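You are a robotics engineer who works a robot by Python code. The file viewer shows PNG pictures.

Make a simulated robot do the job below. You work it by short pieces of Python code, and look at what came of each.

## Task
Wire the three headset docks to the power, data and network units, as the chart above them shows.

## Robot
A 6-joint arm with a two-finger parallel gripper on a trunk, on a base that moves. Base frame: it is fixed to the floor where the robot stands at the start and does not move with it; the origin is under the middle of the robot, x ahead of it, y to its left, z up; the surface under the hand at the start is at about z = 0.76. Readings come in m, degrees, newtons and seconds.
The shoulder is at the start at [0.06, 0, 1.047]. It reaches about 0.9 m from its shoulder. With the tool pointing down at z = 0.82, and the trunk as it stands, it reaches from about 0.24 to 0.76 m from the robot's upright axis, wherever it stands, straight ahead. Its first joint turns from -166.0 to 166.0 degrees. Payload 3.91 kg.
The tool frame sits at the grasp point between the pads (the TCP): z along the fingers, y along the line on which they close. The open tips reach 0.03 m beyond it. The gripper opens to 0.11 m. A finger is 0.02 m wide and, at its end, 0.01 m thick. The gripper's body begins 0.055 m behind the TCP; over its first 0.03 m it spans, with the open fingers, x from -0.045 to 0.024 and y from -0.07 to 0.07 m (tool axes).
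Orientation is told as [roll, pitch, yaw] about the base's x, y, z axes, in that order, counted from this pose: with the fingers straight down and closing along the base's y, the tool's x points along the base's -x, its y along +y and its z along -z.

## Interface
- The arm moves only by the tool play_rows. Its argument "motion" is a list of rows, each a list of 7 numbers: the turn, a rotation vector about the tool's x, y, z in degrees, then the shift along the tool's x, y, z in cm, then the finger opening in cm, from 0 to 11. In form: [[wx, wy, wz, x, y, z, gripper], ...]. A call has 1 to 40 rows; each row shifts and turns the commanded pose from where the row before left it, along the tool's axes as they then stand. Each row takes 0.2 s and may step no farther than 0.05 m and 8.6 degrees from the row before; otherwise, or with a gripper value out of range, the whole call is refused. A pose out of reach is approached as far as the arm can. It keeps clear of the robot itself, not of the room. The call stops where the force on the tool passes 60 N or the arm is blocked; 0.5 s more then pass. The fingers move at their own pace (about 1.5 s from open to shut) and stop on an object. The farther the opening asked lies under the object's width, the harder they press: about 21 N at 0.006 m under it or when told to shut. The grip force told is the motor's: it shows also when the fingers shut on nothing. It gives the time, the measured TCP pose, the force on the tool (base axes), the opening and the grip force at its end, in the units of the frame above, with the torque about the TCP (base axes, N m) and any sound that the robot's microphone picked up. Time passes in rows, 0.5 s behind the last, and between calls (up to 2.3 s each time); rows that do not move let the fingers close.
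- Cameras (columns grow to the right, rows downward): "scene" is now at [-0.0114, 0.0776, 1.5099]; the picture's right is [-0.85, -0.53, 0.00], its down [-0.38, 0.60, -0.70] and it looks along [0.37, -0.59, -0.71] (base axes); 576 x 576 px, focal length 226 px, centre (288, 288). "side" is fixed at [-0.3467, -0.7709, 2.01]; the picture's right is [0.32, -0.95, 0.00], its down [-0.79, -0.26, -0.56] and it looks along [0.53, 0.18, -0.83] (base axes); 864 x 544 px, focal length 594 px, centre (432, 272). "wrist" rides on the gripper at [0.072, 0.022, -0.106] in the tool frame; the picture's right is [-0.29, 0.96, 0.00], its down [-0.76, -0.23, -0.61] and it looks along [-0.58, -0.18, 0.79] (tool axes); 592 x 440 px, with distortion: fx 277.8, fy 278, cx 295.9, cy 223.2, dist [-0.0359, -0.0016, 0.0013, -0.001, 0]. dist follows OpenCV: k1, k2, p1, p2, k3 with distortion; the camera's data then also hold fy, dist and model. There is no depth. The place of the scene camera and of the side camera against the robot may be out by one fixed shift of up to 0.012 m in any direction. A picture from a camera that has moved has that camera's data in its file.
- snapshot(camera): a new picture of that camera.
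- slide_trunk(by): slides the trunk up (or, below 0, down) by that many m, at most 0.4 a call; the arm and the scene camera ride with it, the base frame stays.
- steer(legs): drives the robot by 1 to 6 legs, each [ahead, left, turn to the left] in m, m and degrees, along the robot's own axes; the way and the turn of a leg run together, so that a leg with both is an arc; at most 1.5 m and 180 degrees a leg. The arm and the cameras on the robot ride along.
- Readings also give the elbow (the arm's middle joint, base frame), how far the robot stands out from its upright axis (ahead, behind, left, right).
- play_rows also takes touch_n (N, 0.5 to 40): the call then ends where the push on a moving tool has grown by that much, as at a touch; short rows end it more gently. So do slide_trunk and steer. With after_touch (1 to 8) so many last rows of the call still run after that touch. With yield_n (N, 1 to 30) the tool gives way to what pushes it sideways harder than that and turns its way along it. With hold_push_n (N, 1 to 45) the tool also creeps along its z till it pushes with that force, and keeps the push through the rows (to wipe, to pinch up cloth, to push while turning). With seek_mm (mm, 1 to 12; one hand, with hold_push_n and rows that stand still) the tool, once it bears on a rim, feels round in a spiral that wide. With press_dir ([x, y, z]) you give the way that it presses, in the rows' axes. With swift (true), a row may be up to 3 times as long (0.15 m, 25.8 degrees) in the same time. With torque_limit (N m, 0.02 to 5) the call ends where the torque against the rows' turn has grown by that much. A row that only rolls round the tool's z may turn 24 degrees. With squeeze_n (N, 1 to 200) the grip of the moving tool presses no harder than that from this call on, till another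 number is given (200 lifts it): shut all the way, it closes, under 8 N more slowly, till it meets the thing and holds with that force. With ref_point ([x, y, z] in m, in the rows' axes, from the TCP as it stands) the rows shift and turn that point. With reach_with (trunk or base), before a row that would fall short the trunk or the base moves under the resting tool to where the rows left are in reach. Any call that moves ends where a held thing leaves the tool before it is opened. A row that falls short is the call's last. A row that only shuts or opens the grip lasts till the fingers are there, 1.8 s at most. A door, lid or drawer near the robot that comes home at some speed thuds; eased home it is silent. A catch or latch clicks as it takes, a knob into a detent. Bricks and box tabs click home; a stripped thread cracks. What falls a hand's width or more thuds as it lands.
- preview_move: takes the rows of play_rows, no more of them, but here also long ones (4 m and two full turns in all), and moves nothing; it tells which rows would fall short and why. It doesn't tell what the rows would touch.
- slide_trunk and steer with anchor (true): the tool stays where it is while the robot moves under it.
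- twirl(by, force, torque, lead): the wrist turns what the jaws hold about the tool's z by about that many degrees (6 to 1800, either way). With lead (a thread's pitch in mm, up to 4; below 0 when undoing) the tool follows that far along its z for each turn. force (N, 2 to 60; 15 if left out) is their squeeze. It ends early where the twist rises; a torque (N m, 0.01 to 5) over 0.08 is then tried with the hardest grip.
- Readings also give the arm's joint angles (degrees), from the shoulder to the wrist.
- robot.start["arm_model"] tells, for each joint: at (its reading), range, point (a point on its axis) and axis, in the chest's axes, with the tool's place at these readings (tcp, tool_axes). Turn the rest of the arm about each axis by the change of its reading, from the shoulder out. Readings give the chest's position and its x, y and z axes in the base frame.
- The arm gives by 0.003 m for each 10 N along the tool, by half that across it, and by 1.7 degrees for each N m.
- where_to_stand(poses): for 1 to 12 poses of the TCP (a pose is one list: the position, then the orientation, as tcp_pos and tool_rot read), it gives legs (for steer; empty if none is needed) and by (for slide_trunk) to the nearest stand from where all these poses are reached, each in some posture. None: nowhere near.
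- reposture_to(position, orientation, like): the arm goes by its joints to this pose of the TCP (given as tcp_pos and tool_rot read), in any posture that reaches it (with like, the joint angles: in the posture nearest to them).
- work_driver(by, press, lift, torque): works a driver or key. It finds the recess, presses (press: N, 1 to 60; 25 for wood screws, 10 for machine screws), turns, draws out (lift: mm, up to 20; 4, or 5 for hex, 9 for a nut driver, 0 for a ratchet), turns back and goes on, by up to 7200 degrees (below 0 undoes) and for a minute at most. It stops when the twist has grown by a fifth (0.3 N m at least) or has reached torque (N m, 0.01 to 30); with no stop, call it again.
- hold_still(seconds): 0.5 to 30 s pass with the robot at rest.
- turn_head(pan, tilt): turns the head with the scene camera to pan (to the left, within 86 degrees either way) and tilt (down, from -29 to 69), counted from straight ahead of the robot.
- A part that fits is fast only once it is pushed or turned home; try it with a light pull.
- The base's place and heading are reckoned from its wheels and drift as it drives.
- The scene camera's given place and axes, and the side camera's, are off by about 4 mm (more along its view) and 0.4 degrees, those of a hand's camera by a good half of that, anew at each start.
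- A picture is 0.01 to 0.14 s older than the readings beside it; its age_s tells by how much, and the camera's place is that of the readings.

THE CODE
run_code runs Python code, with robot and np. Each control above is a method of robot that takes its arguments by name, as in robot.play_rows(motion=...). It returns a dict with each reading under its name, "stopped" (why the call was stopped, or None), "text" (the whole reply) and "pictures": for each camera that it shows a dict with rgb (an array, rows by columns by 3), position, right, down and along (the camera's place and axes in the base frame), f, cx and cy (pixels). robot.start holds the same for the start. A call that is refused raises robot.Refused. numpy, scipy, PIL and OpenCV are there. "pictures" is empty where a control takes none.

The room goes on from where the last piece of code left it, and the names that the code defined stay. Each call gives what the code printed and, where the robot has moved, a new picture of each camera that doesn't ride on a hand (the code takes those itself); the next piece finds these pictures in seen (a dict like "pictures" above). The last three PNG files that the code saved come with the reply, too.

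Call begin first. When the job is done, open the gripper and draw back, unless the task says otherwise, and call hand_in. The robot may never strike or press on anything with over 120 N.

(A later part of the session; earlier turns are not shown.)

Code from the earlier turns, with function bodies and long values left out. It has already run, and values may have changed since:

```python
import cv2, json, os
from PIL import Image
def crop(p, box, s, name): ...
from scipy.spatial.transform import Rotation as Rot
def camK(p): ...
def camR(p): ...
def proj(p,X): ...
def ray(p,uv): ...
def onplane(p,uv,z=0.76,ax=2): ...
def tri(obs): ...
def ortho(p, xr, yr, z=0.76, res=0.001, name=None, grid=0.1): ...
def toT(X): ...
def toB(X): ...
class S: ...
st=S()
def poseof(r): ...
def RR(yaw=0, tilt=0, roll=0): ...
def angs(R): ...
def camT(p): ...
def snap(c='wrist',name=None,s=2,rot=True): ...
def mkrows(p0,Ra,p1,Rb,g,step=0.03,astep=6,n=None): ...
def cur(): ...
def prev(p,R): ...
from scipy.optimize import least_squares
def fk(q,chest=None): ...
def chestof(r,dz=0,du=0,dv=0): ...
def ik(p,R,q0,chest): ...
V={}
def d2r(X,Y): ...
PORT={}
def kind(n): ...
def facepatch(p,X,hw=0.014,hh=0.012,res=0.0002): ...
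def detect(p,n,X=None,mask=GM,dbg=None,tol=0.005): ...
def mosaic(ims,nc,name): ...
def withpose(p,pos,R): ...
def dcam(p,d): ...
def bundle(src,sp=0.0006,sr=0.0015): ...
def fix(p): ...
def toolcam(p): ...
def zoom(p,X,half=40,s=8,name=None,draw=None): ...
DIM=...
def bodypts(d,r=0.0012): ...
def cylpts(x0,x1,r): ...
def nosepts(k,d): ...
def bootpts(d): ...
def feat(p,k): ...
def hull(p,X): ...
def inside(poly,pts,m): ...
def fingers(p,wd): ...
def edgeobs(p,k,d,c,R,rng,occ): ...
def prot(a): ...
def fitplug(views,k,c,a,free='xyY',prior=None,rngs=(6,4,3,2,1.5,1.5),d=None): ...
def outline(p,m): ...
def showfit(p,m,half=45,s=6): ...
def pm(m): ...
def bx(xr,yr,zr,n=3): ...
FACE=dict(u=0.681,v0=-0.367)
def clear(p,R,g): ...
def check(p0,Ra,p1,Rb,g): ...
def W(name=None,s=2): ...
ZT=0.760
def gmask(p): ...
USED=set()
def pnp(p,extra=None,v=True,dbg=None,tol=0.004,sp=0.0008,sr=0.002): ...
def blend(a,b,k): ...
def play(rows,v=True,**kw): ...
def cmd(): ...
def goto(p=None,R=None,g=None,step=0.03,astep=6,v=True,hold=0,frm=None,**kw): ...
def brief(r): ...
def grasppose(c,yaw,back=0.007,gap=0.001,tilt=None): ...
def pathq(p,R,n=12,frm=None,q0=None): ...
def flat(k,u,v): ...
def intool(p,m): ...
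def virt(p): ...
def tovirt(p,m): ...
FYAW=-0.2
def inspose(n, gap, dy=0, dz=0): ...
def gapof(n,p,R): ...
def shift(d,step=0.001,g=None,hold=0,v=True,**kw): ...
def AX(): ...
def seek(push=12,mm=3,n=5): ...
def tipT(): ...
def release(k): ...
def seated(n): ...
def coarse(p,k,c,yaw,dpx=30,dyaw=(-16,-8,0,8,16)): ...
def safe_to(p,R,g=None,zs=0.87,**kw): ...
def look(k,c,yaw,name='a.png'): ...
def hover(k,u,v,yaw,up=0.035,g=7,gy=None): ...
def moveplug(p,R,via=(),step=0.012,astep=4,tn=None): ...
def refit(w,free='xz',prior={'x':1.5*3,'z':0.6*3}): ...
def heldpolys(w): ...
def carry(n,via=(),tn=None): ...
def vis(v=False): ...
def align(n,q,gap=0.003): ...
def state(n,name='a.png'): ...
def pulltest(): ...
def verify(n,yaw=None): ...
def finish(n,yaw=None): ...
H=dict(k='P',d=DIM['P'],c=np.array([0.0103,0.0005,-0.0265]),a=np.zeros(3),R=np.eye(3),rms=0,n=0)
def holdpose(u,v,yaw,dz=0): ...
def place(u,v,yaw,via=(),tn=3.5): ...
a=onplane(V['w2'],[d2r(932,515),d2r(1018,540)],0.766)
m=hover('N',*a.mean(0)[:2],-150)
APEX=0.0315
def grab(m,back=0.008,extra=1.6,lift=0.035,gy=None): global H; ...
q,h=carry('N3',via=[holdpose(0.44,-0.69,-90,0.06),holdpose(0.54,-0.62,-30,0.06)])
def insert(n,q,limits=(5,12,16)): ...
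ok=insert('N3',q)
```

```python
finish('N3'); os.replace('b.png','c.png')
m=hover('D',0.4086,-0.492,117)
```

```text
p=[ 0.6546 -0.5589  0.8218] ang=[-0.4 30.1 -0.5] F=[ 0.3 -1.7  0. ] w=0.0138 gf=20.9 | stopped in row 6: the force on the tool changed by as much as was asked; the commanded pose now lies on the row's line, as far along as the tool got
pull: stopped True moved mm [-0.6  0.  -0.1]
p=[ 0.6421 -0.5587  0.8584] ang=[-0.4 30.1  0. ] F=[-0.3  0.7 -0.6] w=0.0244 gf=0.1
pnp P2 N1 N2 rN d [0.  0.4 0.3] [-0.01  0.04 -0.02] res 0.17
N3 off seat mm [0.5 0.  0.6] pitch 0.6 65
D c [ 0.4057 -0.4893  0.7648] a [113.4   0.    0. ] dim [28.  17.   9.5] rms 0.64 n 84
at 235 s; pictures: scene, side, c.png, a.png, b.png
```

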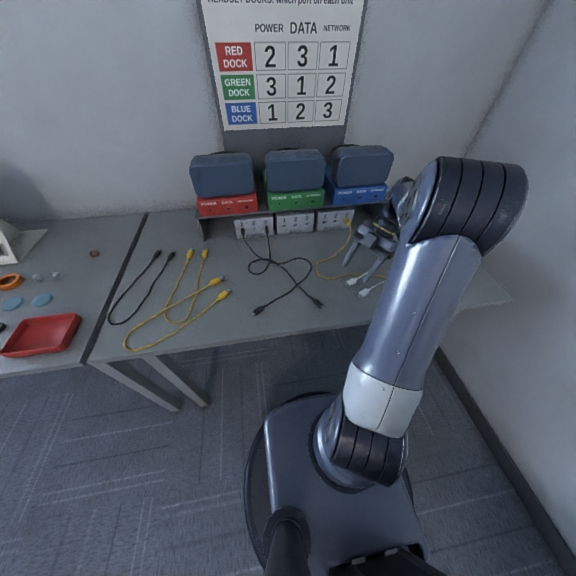

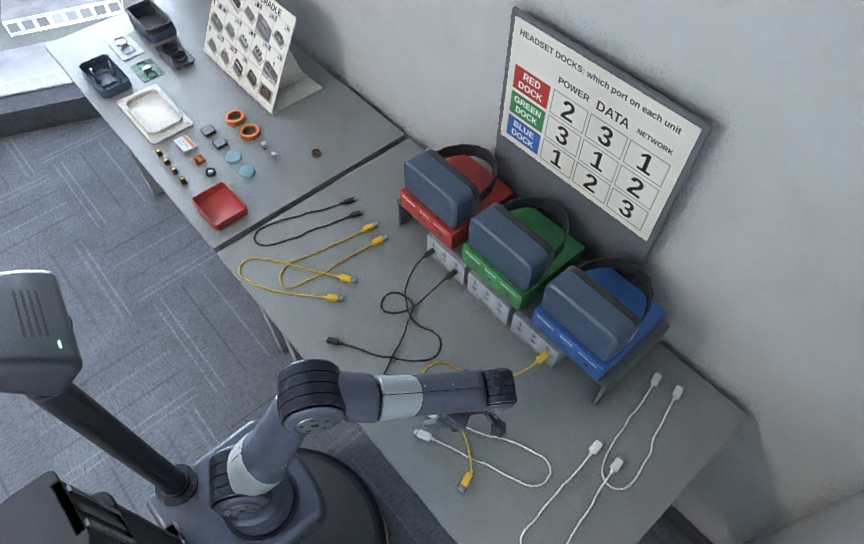

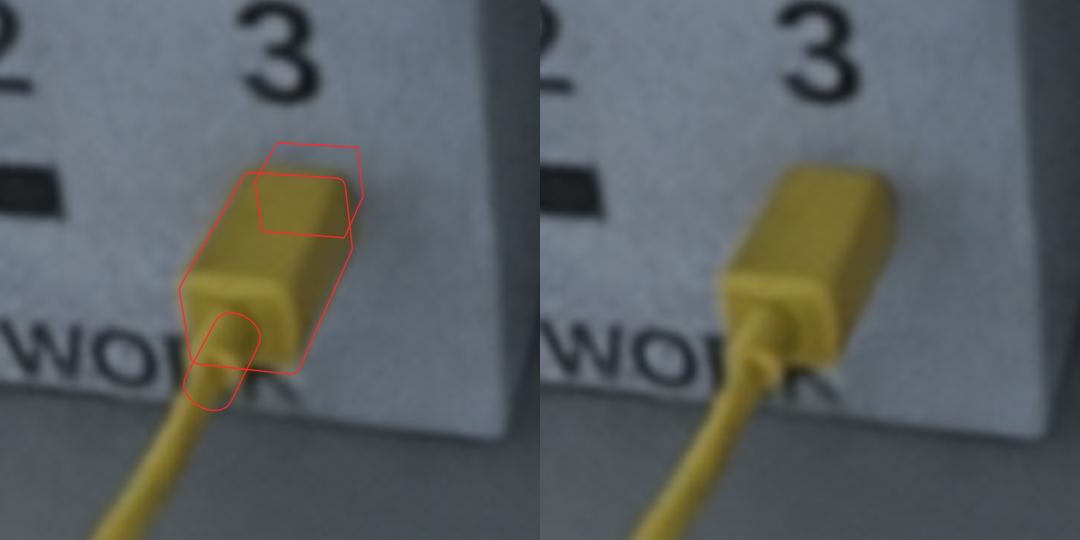

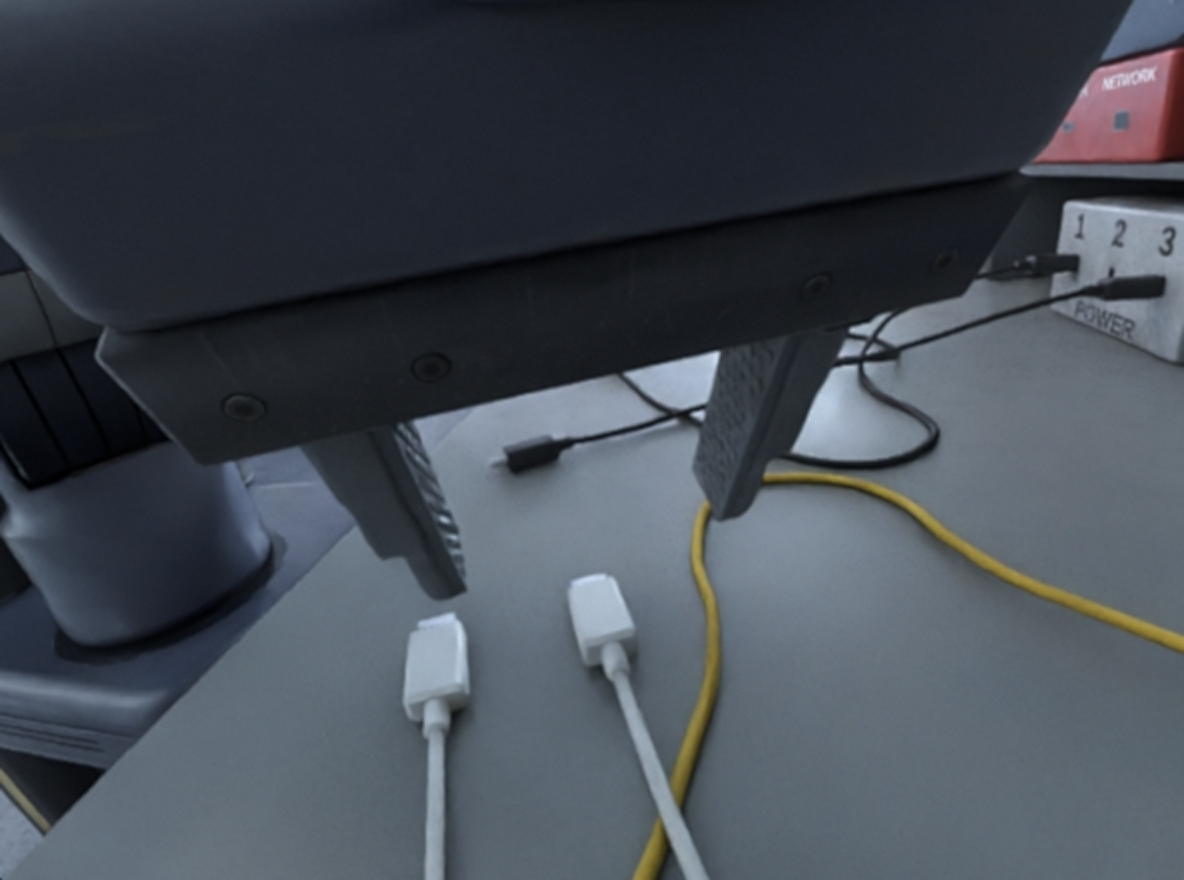

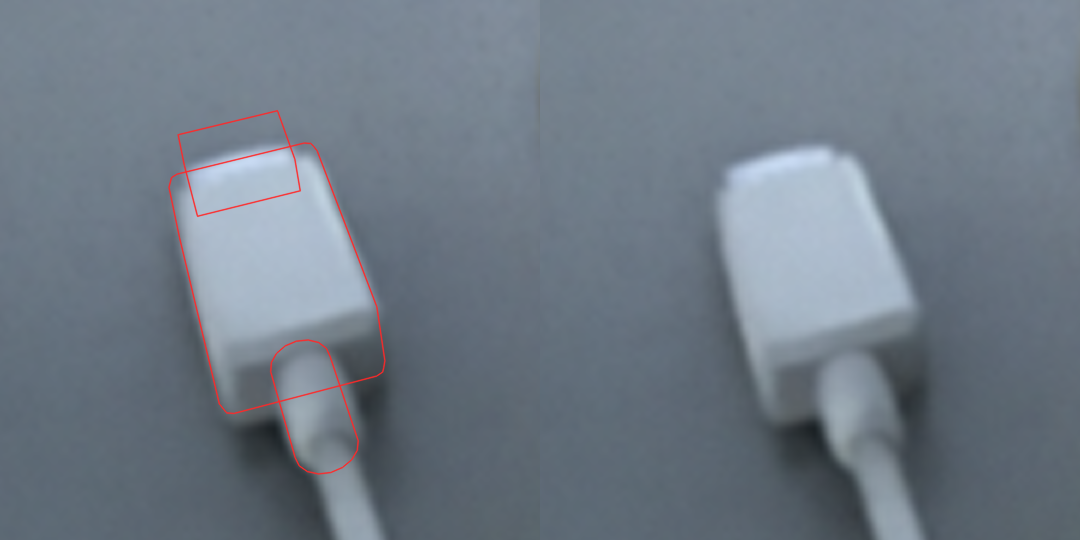

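```python
_eo=edgeobs
def edgeobs(p,k,d,c,R,rng,occ):
    if k=='D':
        hh,u2=hull(p,c+nosepts(k,d)@R.T); occ=occ+[u2[hh]]
    return _eo(p,k,d,c,R,rng,occ)
w=W(); m=fitplug([w],'D',m['c']-[0.0015*np.cos(2),0.0015*np.sin(2),0],m['a'],'xyY',rngs=(2,1.5,1.5)); pm(m)
m2=fitplug([w],'D',m['c'],m['a'],'xyYWH',rngs=(2,1.5,1.5)); pm(m2)
grab(m,extra=1.3)
```

```text
D c [ 0.4064 -0.491   0.7648] a [113.8   0.    0. ] dim [28.  17.   9.5] rms 0.30 n 66
D c [ 0.4065 -0.4911  0.7648] a [113.9   0.    0. ] dim [28.     16.8794  9.3248] rms 0.26 n 65
p=[ 0.4127 -0.5043  0.7906] ang=[113.5  30.1   0.1] F=[-2.1 -0.1  1.7] w=0.0294 gf=0.0 | stopped in row 10: the force on the tool changed by as much as was asked; the commanded pose now lies on the row's line, as far along as the tool got
D c [ 0.0163 -0.0003 -0.0267] a [-0.4  0.   0. ] dim [28.  17.   9.5] rms 0.42 n 57
p=[ 0.4134 -0.5056  0.7908] ang=[113.5  30.2   0. ] F=[1.1 0.4 1.5] w=0.0159 gf=20.7 | mean force: [0.66, 0.09, 1.69]
inhand [ 0.2  0.  -0. ] D c [ 0.0165  0.0005 -0.0268] a [0. 0. 0.] dim [28.  17.   9.5] rms 0.03 n 2
z 0.7908
at 242 s; pictures: scene, side, b.png, c.png
```

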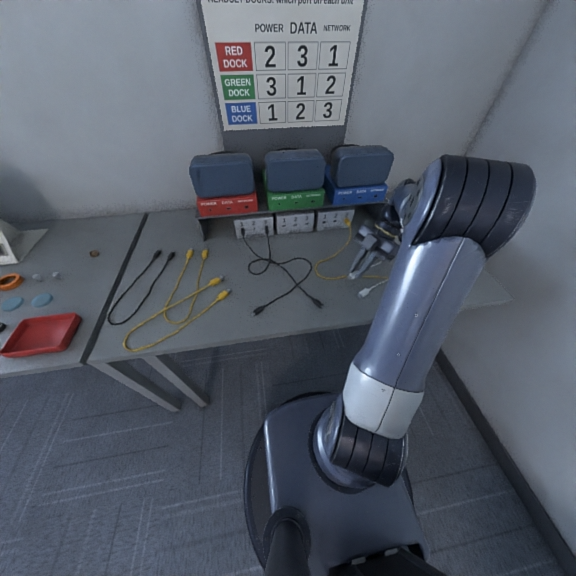

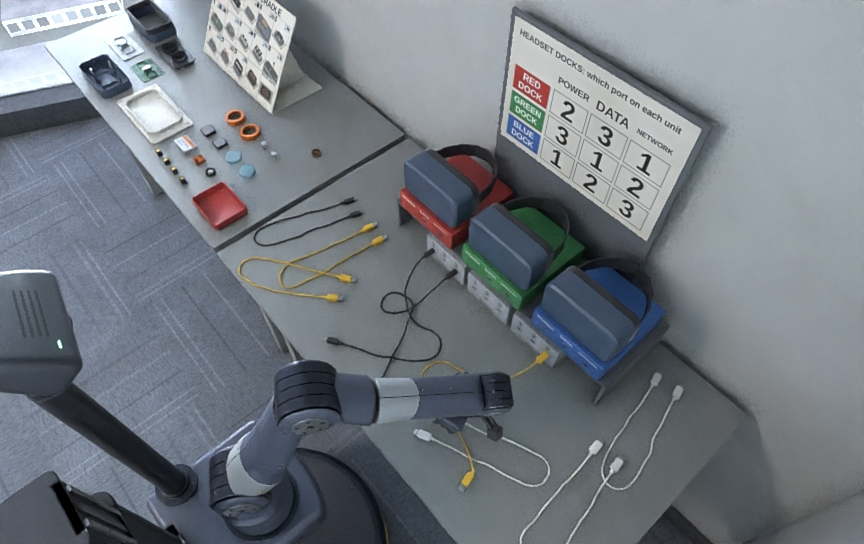

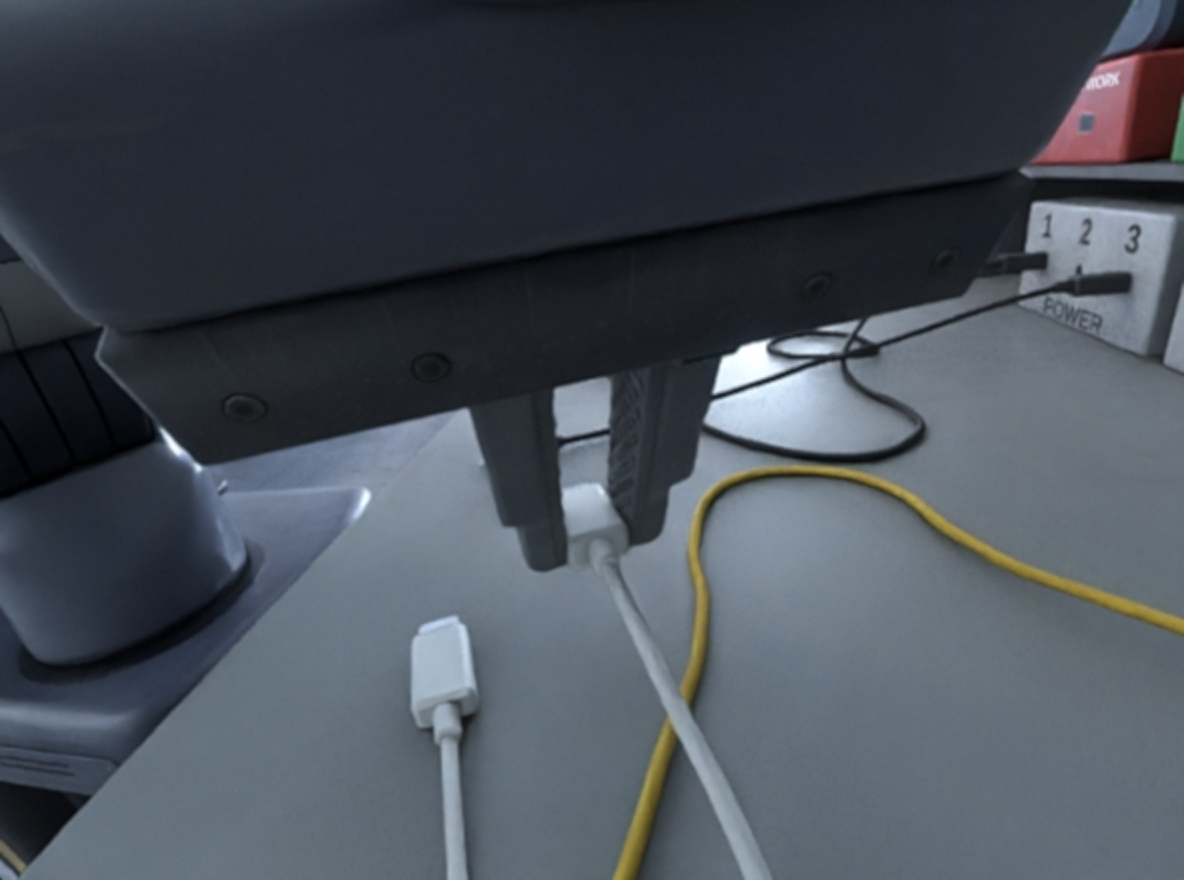

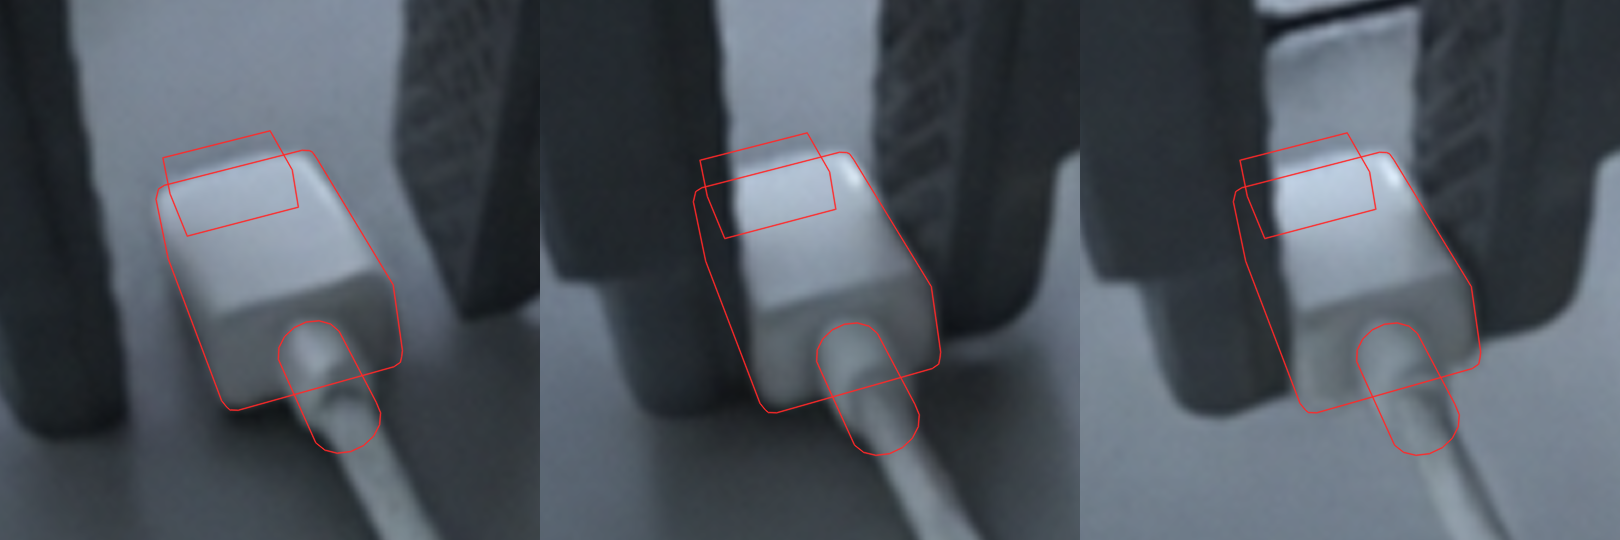

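```python
DIM['D'].update(W=0.0164); H['d']=DIM['D']; H['c'][0]=0.0158; H['c'][2]=-0.0265
q,h=carry('D2',via=[holdpose(0.50,-0.43,55,0.06)],tn=3.5)
```

```text
p=[ 0.6267 -0.3591  0.8246] ang=[-0.1 30.  -0.3] F=[-0.5  0.3  0.1] w=0.0159 gf=21.1 | mean force: [0.5, -0.19, -0.3]
pnp P2 D1 N1 N2 bD d [ 0.3  0.  -0.9] [ 0.   -0.05  0.01] res 0.17
inhand [ 0.6  0.  -0.1] D c [ 0.0164  0.0005 -0.0266] a [0. 0. 0.] dim [28.  16.4  9.5] rms 0.19 n 11
at 255 s; pictures: scene, side, a.png, b.png
```

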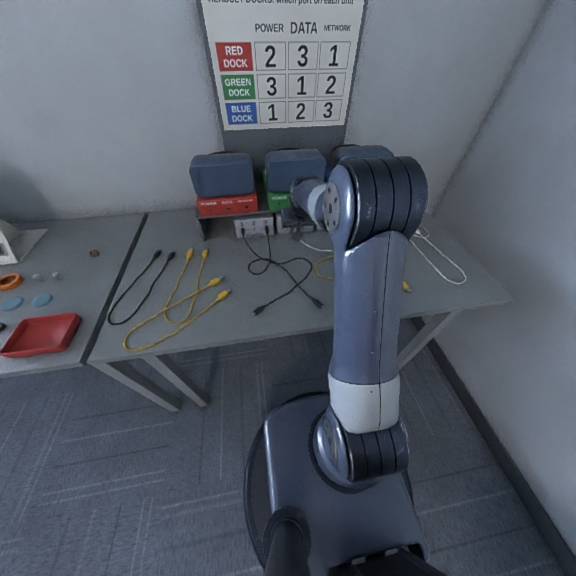

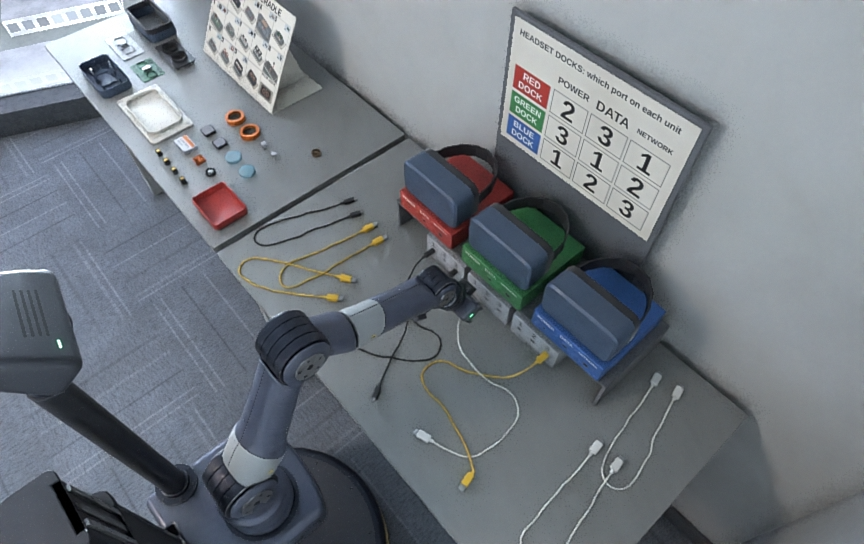

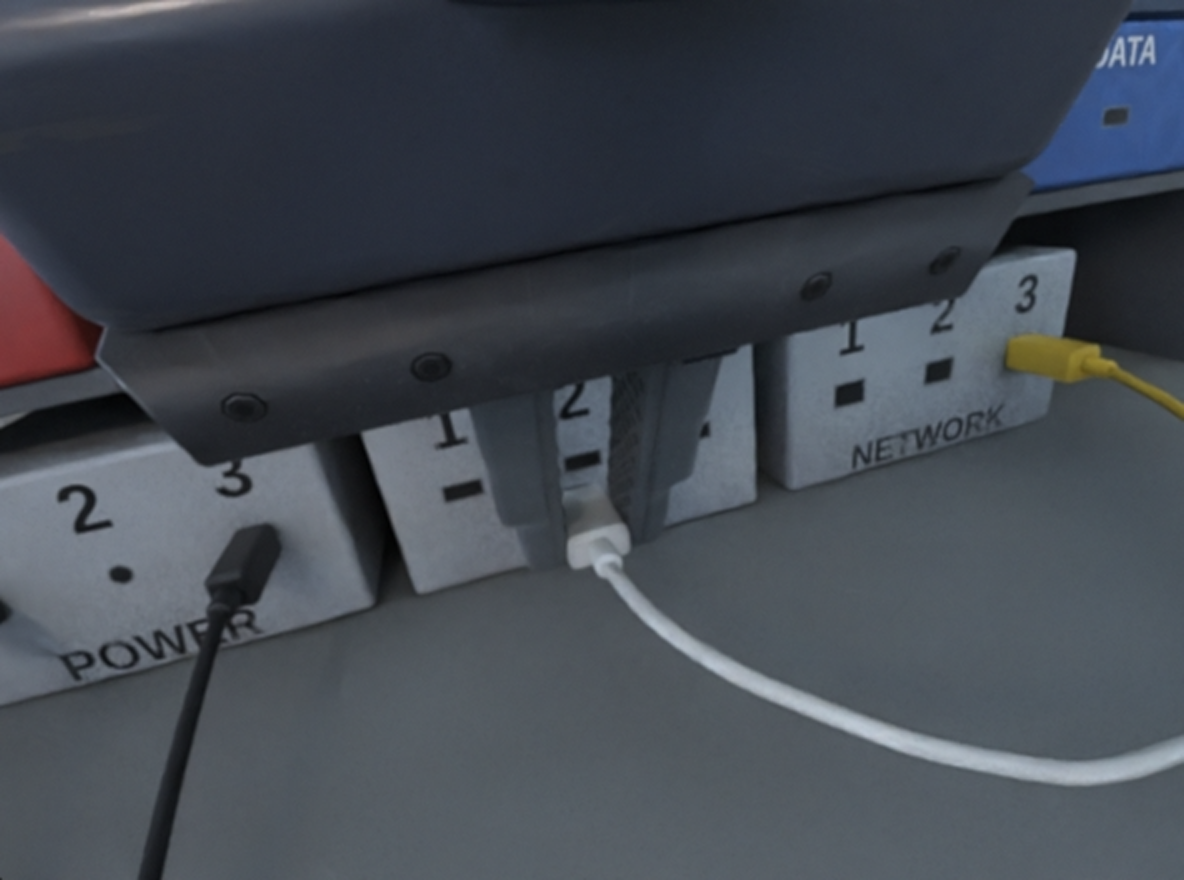

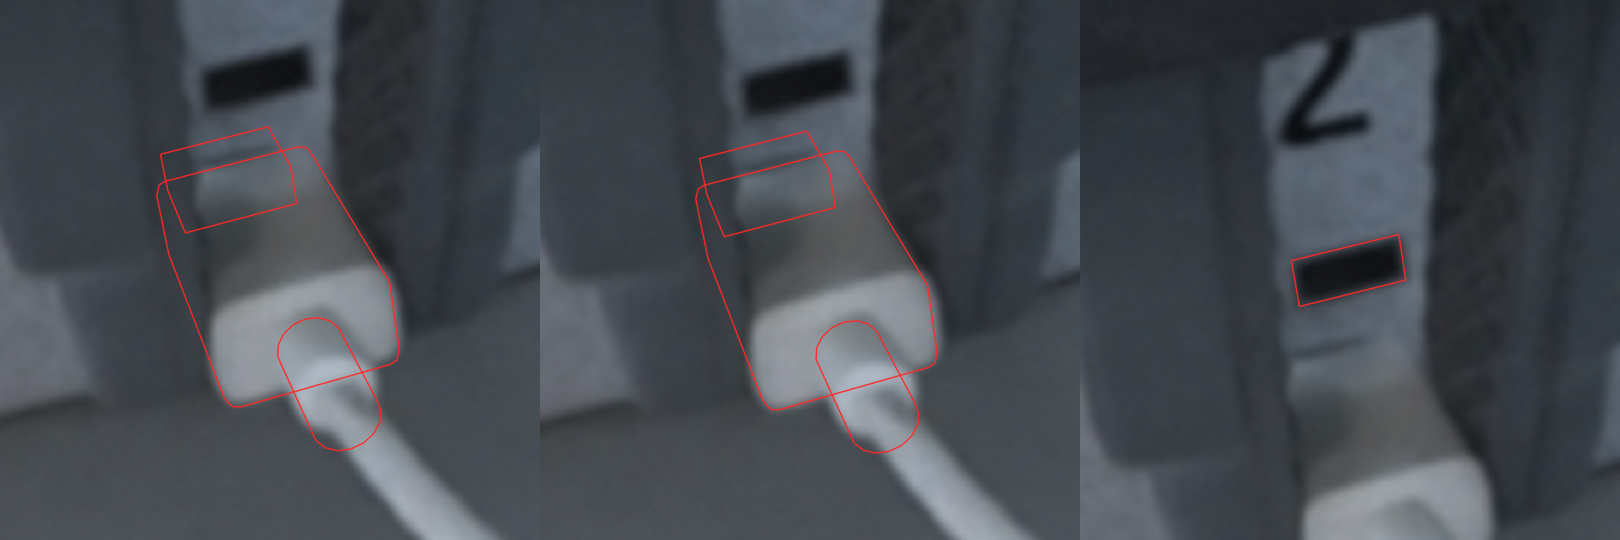

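```python
DIM['D'].update(H=0.010,l=0.009); H['c'][2]=-0.0264
ok=insert('D2',q); print(ok)
```

```text
align [-2.1 -0.6  0.9] [-0.5 30.1  0.2] 5
align [-3.3  1.2 -0.1] [-0.  30.1  0.2] 5
p=[ 0.645  -0.3666  0.8244] ang=[-0.  29.9 -0.3] F=[ 0.1 -1.9 -0.2] w=0.0159 gf=21.2 | stopped in row 11: the force on the tool changed by as much as was asked; the commanded pose now lies on the row's line, as far along as the tool got
tip in port [3.2 0.4 0.4] [-0.2 30.  -0.4]
p=[ 0.6533 -0.3674  0.8237] ang=[-0.  29.7 -0.3] F=[-3.2 -0.8  0.3] w=0.0159 gf=20.9 | heard: snap | stopped in row 17: the force on the tool changed by as much as was asked; the commanded pose now lies on the row's line, as far along as the tool got
tip in port [10.5  0.1  0.2] [-0.1 29.7 -0.3]
tip in port [10.5  0.1  0.2] [-0.1 29.7 -0.3]
True
at 264 s; pictures: scene, side, a.png, b.png
```

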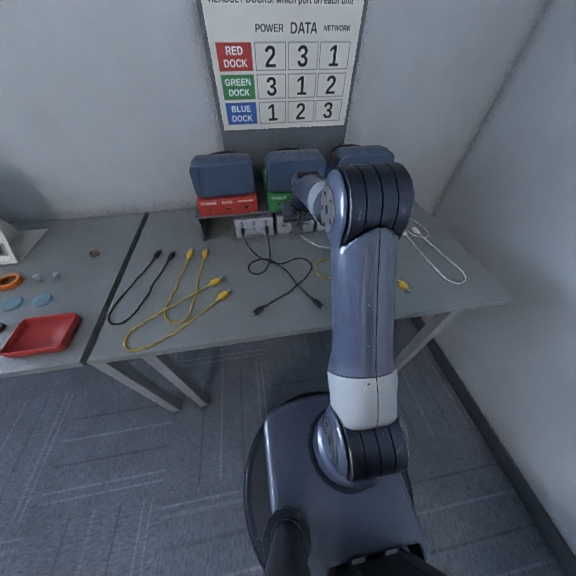

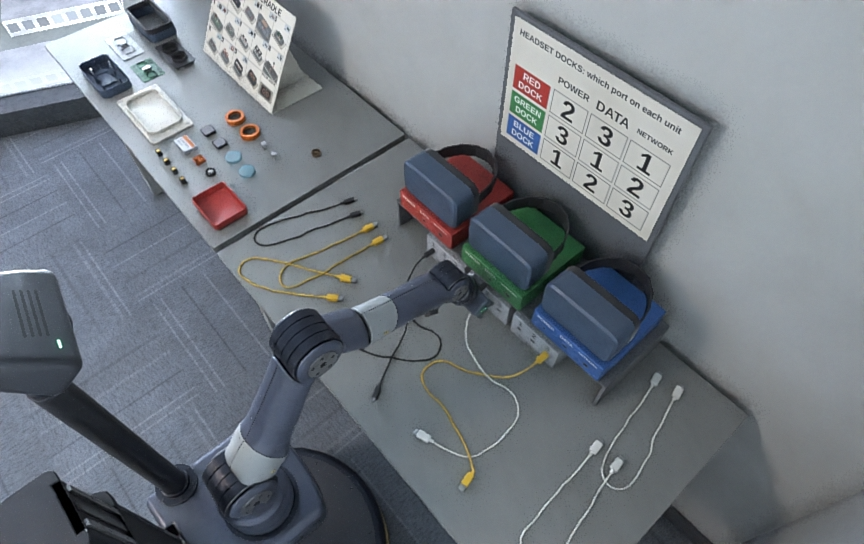

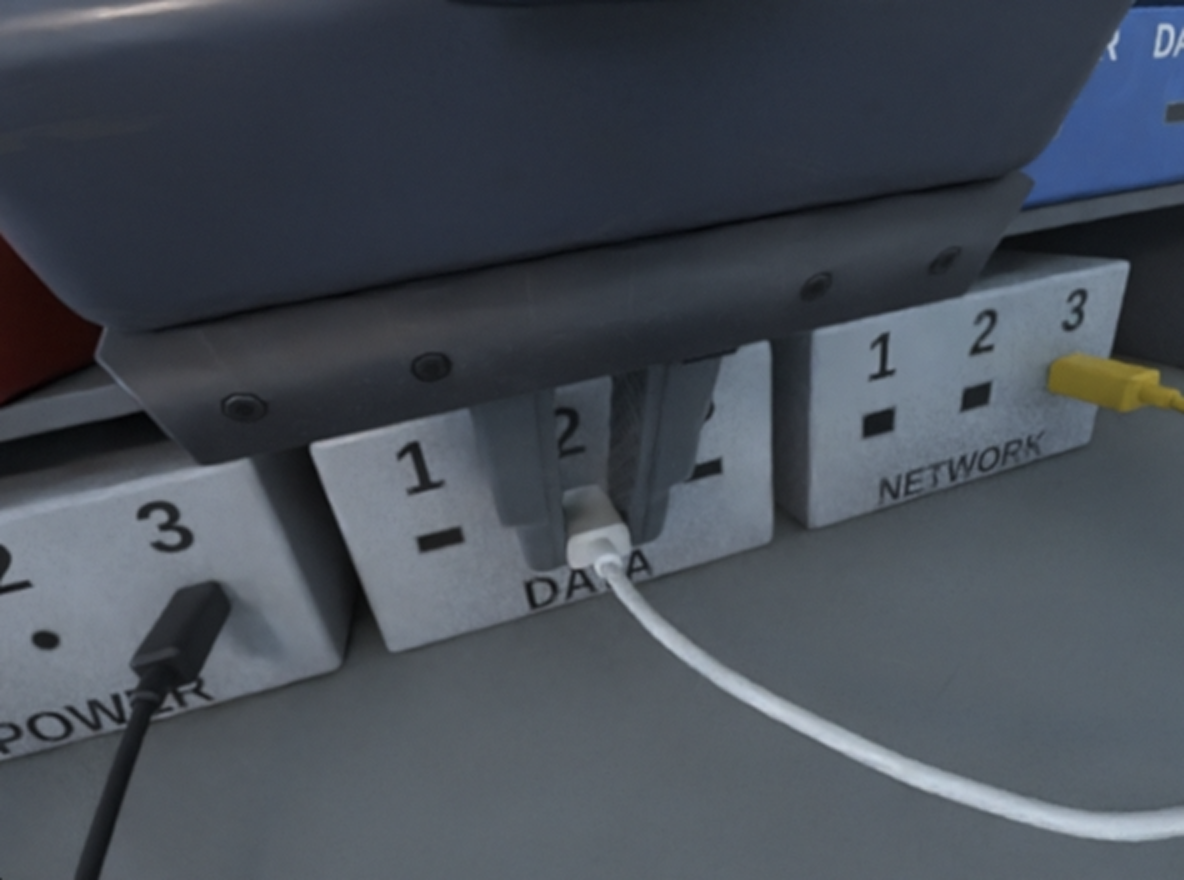

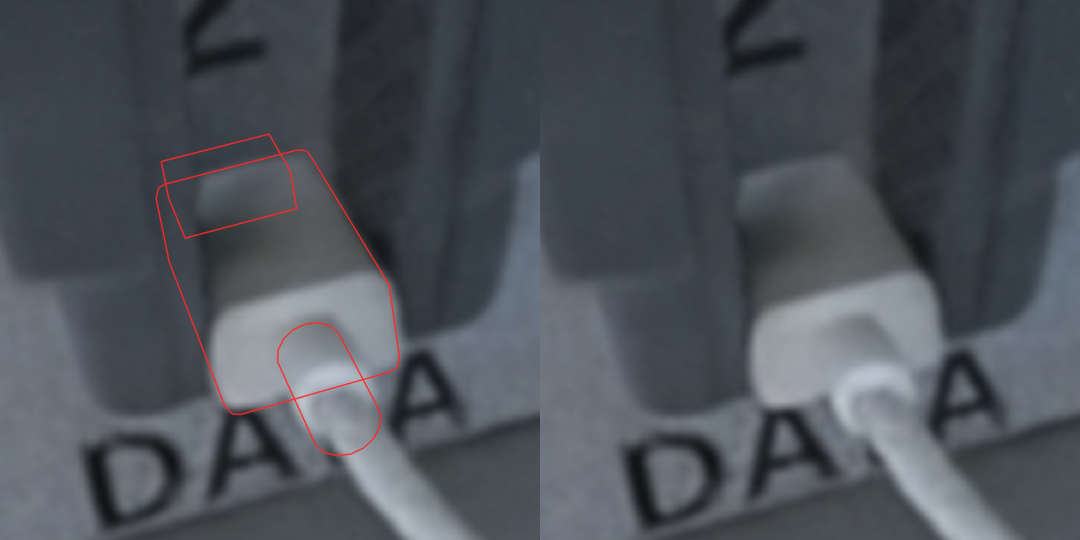

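```python
finish('D2'); os.replace('b.png','c.png')
m=hover('D',0.61,-0.772,3,g=11,up=0.045)
```

```text
p=[ 0.6532 -0.3673  0.8237] ang=[-0.1 29.7 -0.2] F=[ 0.8 -2.2 -0.7] w=0.0159 gf=21.0 | stopped in row 6: the force on the tool changed by as much as was asked; the commanded pose now lies on the row's line, as far along as the tool got
pull: stopped True moved mm [-0.  0.  0.]
p=[ 0.6425 -0.3664  0.8584] ang=[-0.1 29.8 -0.3] F=[-0.7 -0.3 -0.1] w=0.0261 gf=0.0
pnp D3 N1 N2 d [-1.7 -0.3  0.1] [-0.09  0.02 -0.03] res 0.1
D2 off seat mm [0.6 0.  0.6] pitch 2.2 56
D c [ 0.6162 -0.7685  0.765 ] a [7.3 0.  0. ] dim [28.  16.4 10. ] rms 0.23 n 69
at 278 s; pictures: scene, side, c.png, a.png, b.png
```

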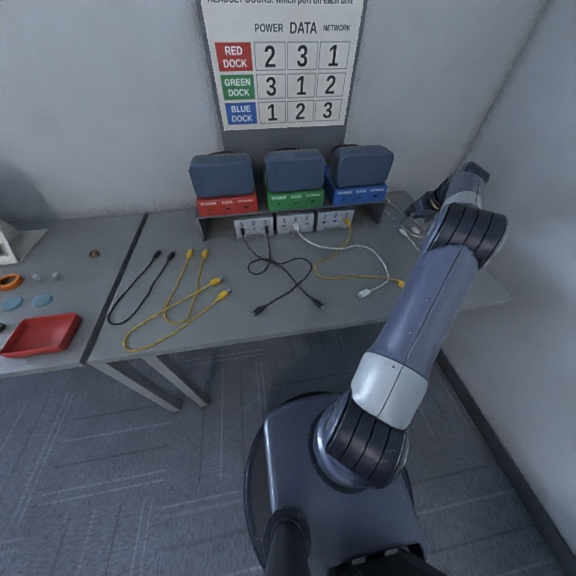

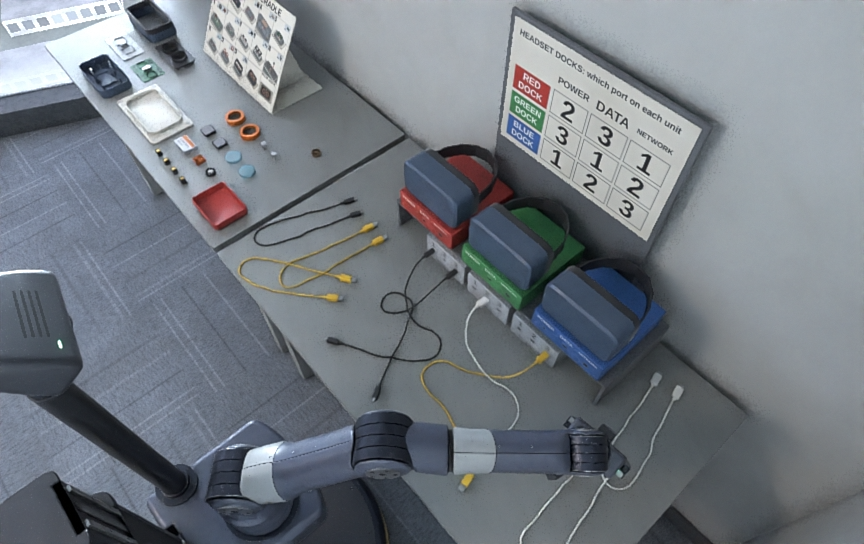

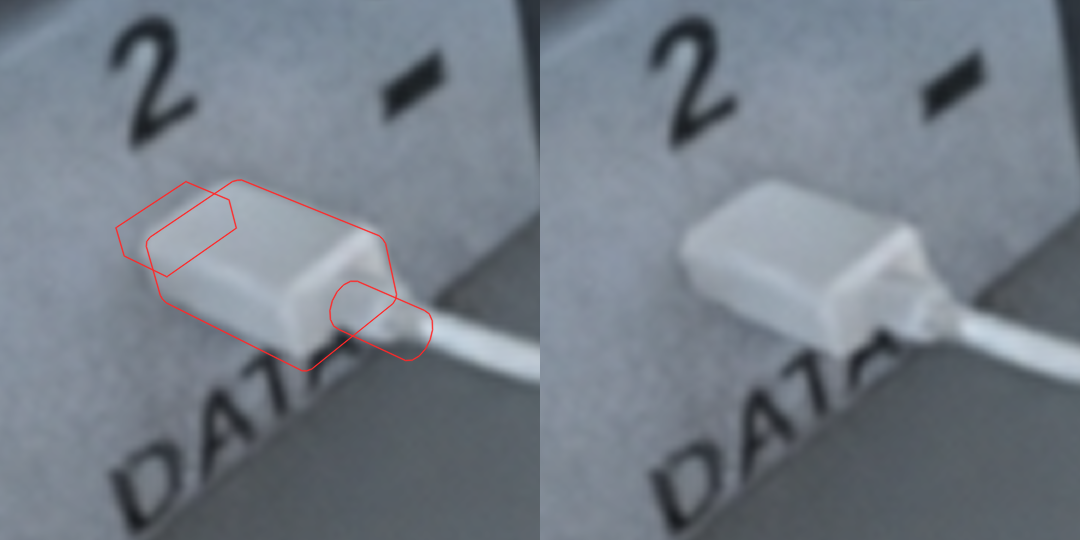

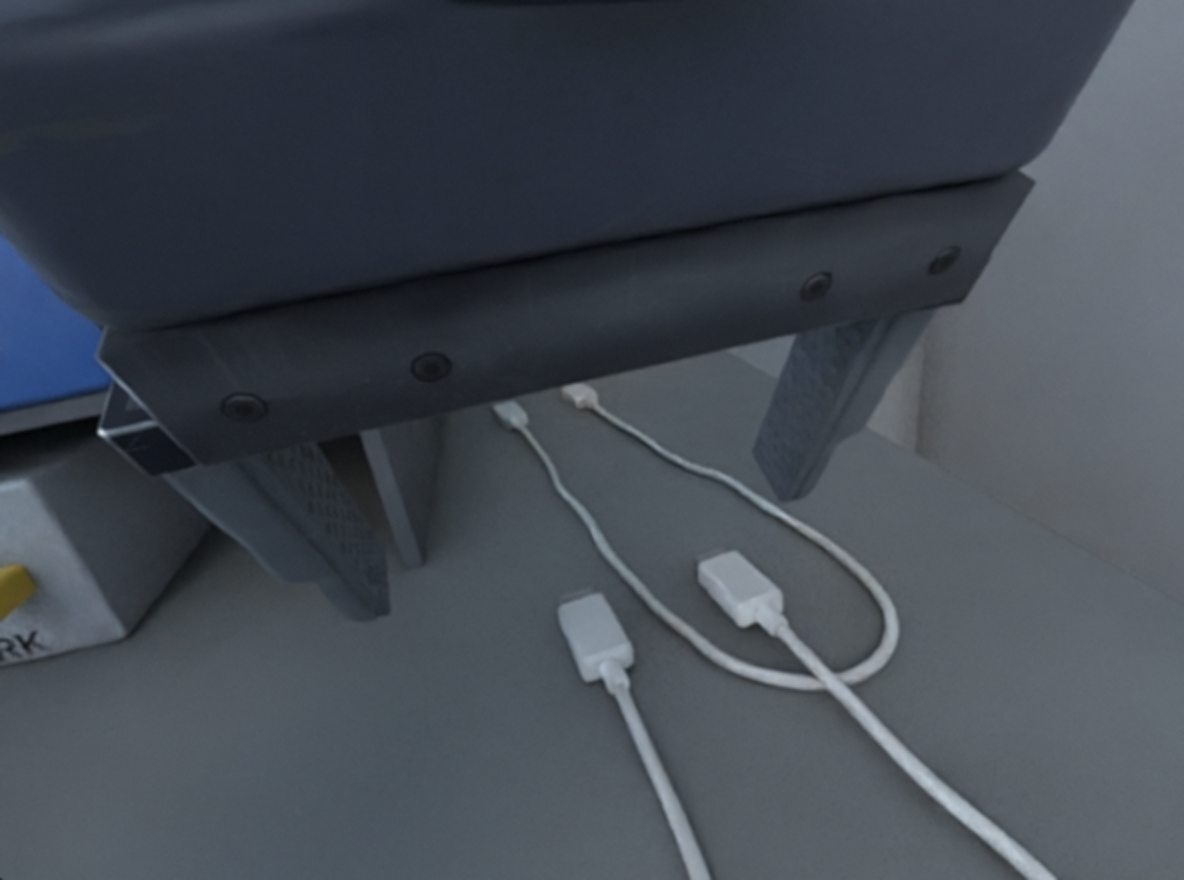

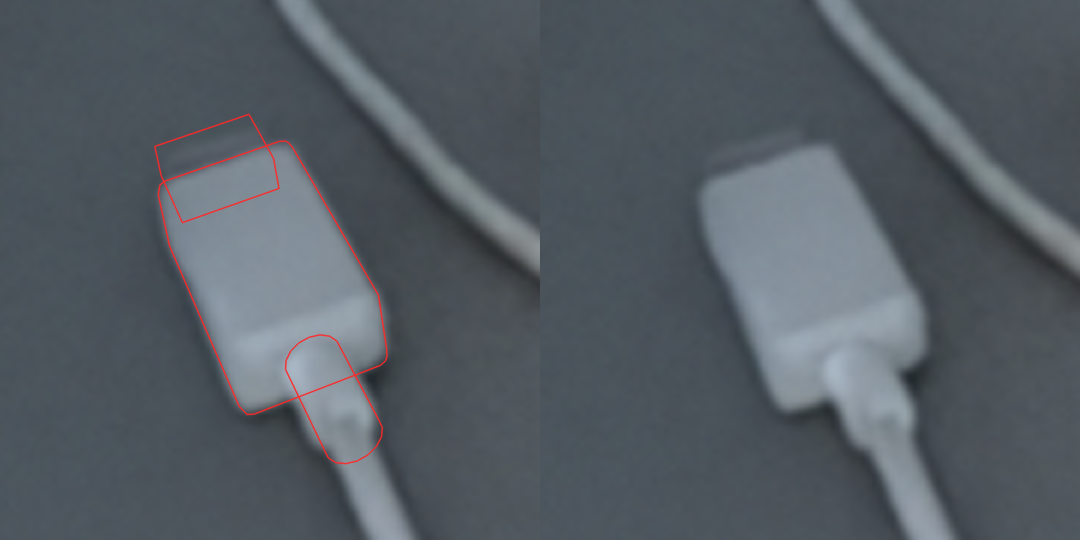

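```python
def basepos(): 
    b=st.r['robot x, y, heading']; return toT([b[0],b[1],0])[:2], b[2]+30
def drive(u,v):
    b,hd=basepos(); d=np.array([u,v])-b; c,s=np.cos(np.radians(hd)),np.sin(np.radians(hd))
    r=robot.steer(legs=[[float(c*d[0]+s*d[1]),float(-s*d[0]+c*d[1]),0.0]]); st.r=r; st.cmd=None; print(brief(r),basepos())
def register(vs):
    global FYAW
    views=[]
    for v,yaw in vs:
        goto([0.55,v,0.93],RR(yaw,30),g=11,hold=2,v=False); views.append(W())
    for tol in (0.008,0.003):
        ob=[(p,n,detect(p,n,mask=gmask(p),tol=tol)) for p in views for n in PORT if n not in USED]; ob=[(p,n,d[0]) for p,n,d in ob if d]
        c=np.array([FACE['u'],FACE['v0'],0.84])
        def T(x,X): return c+Rot.from_rotvec([x[4],0,x[3]]).apply(X-c)+x[:3]
        s=least_squares(lambda x:np.r_[np.concatenate([proj(p,T(x,PORT[n]))[0]-uv for p,n,uv in ob]),x[4]/0.002,x[2]/0.002],np.zeros(5),x_scale=0.001,loss='soft_l1')
        for n in PORT: PORT[n]=T(s.x,PORT[n])
        FYAW+=np.degrees(s.x[3]); FACE['u']+=s.x[0]; FACE['v0']+=s.x[1]
        print(len(ob),'ports; shift mm',(s.x[:3]*1000).round(1),'deg',np.degrees(s.x[3:]).round(2),'rms px %.2f'%np.sqrt(np.mean(s.fun**2)))
    print(FACE,FYAW); return views
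safe_to([0.45,-0.42,0.93],RR(0,20),g=11)
drive(0.04,-0.58)
views=register([(-0.60,0),(-0.48,0),(-0.36,0),(-0.25,0)])
m=hover('D',0.621,-0.82,5,g=7)
```

```text
p=[ 0.5257 -0.6356  0.9303] ang=[ 0.6 20.2  0. ] F=[0.1 1.  0.2] w=0.1098 gf=0.1 (array([ 0.0438, -0.5771]), 1.1000000000000014)
37 ports; shift mm [ 0.1 -0.4  0.1] deg [ 0.22 -0.04] rms px 0.24
37 ports; shift mm [ 0.  0. -0.] deg [-0.01 -0.01] rms px 0.24
{'u': np.float64(0.6810872400582781), 'v0': np.float64(-0.3673564202502455)} 0.010129306065683895
D c [ 0.6217 -0.8211  0.765 ] a [8. 0. 0.] dim [28.  16.4 10. ] rms 0.31 n 72
at 297 s; pictures: scene, side, a.png, b.png
```

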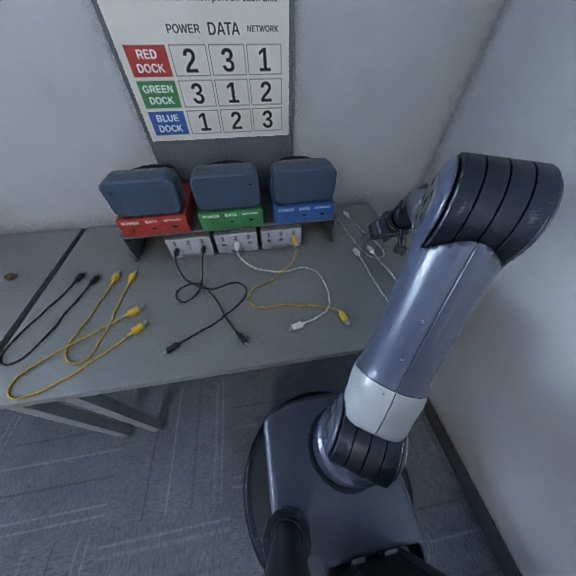

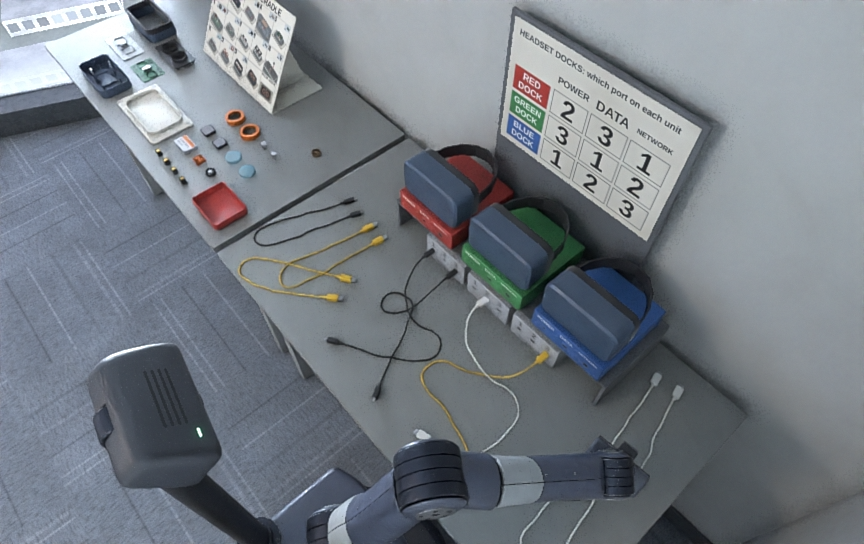

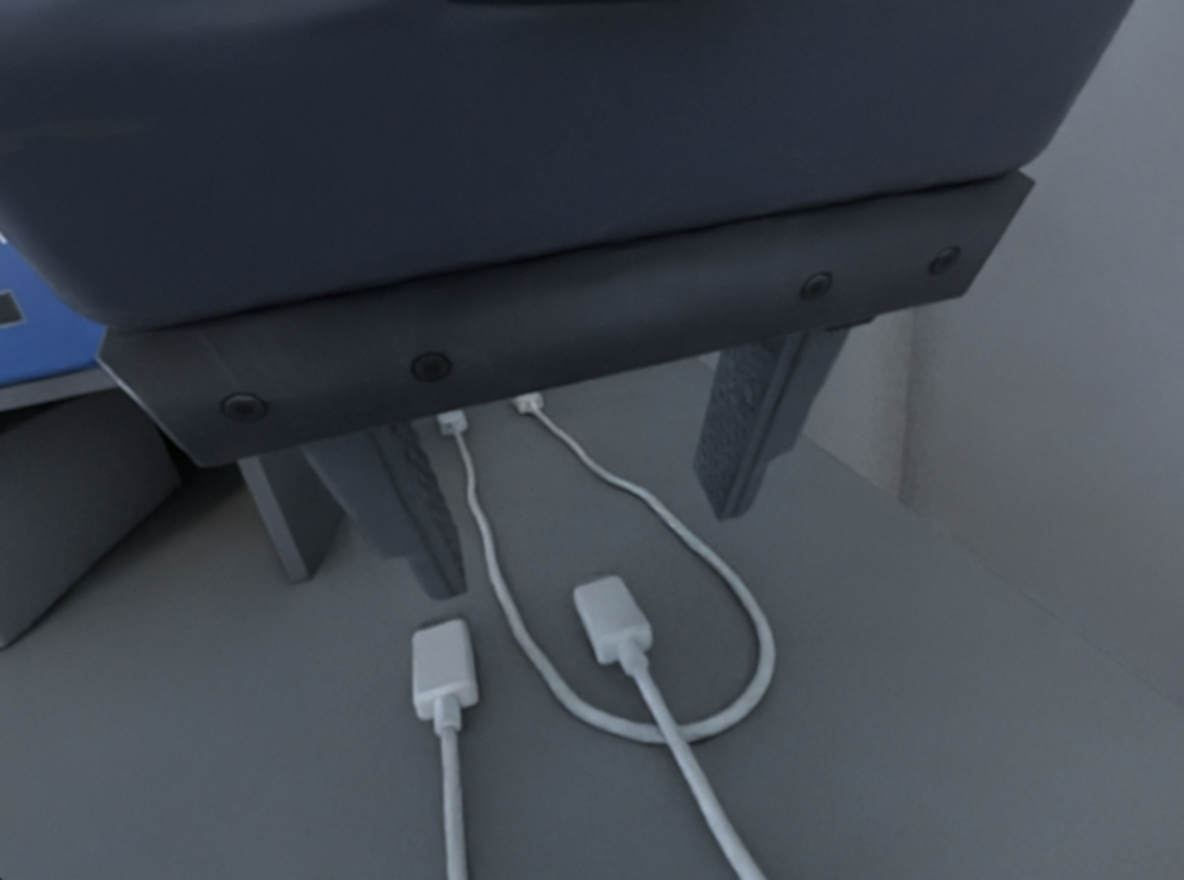

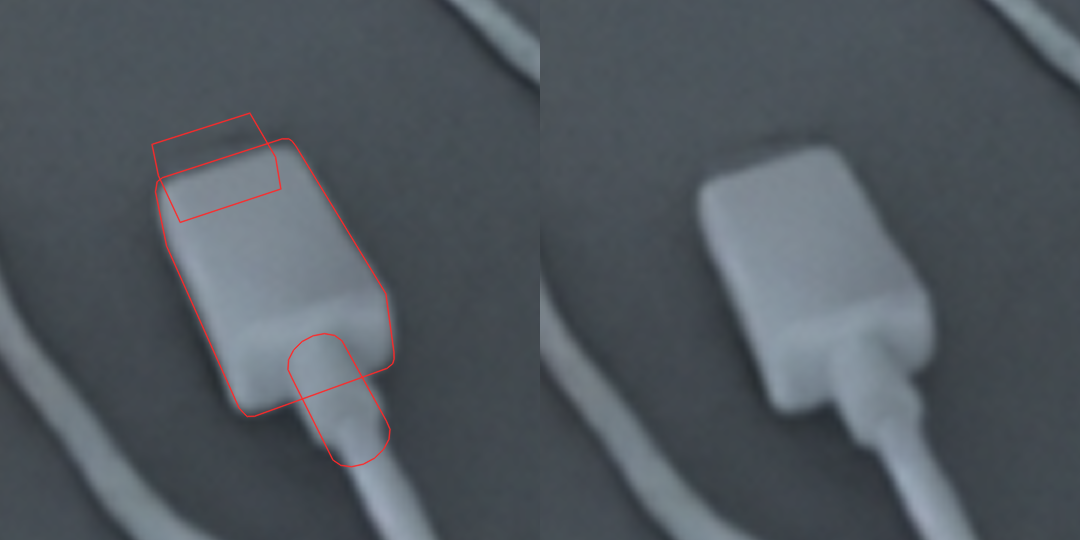

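```python
grab(m,extra=0.9)
q,h=carry('D3',via=[holdpose(0.60,-0.74,20,0.075),holdpose(0.57,-0.55,25,0.075)],tn=3.5)
```

```text
p=[ 0.6077 -0.8234  0.7952] ang=[ 7.8 30.2  0.2] F=[0.1 0.2 1.2] w=0.0256 gf=0.3 | stopped in row 8: the force on the tool changed by as much as was asked; the commanded pose now lies on the row's line, as far along as the tool got
D c [ 0.0113  0.0011 -0.0265] a [0.3 0.  0. ] dim [28.  16.4 10. ] rms 0.48 n 69
Traceback (most recent call last):
  File "code48", line 2, in <module>
    grab(m,extra=0.9)
    ~~~~^^^^^^^^^^^^^
  File "code40", line 14, in grab
    Image.fromarray(showfit(virt(w1),h)).save('a.png'); raise Exception('touch height %.4f'%z)
                                                        ^^^^^^^^^^^^^^^^^^^^^^^^^^^^^^^^^^^^^^
Exception: touch height 0.7952
at 301 s; pictures: scene, side, a.png
```

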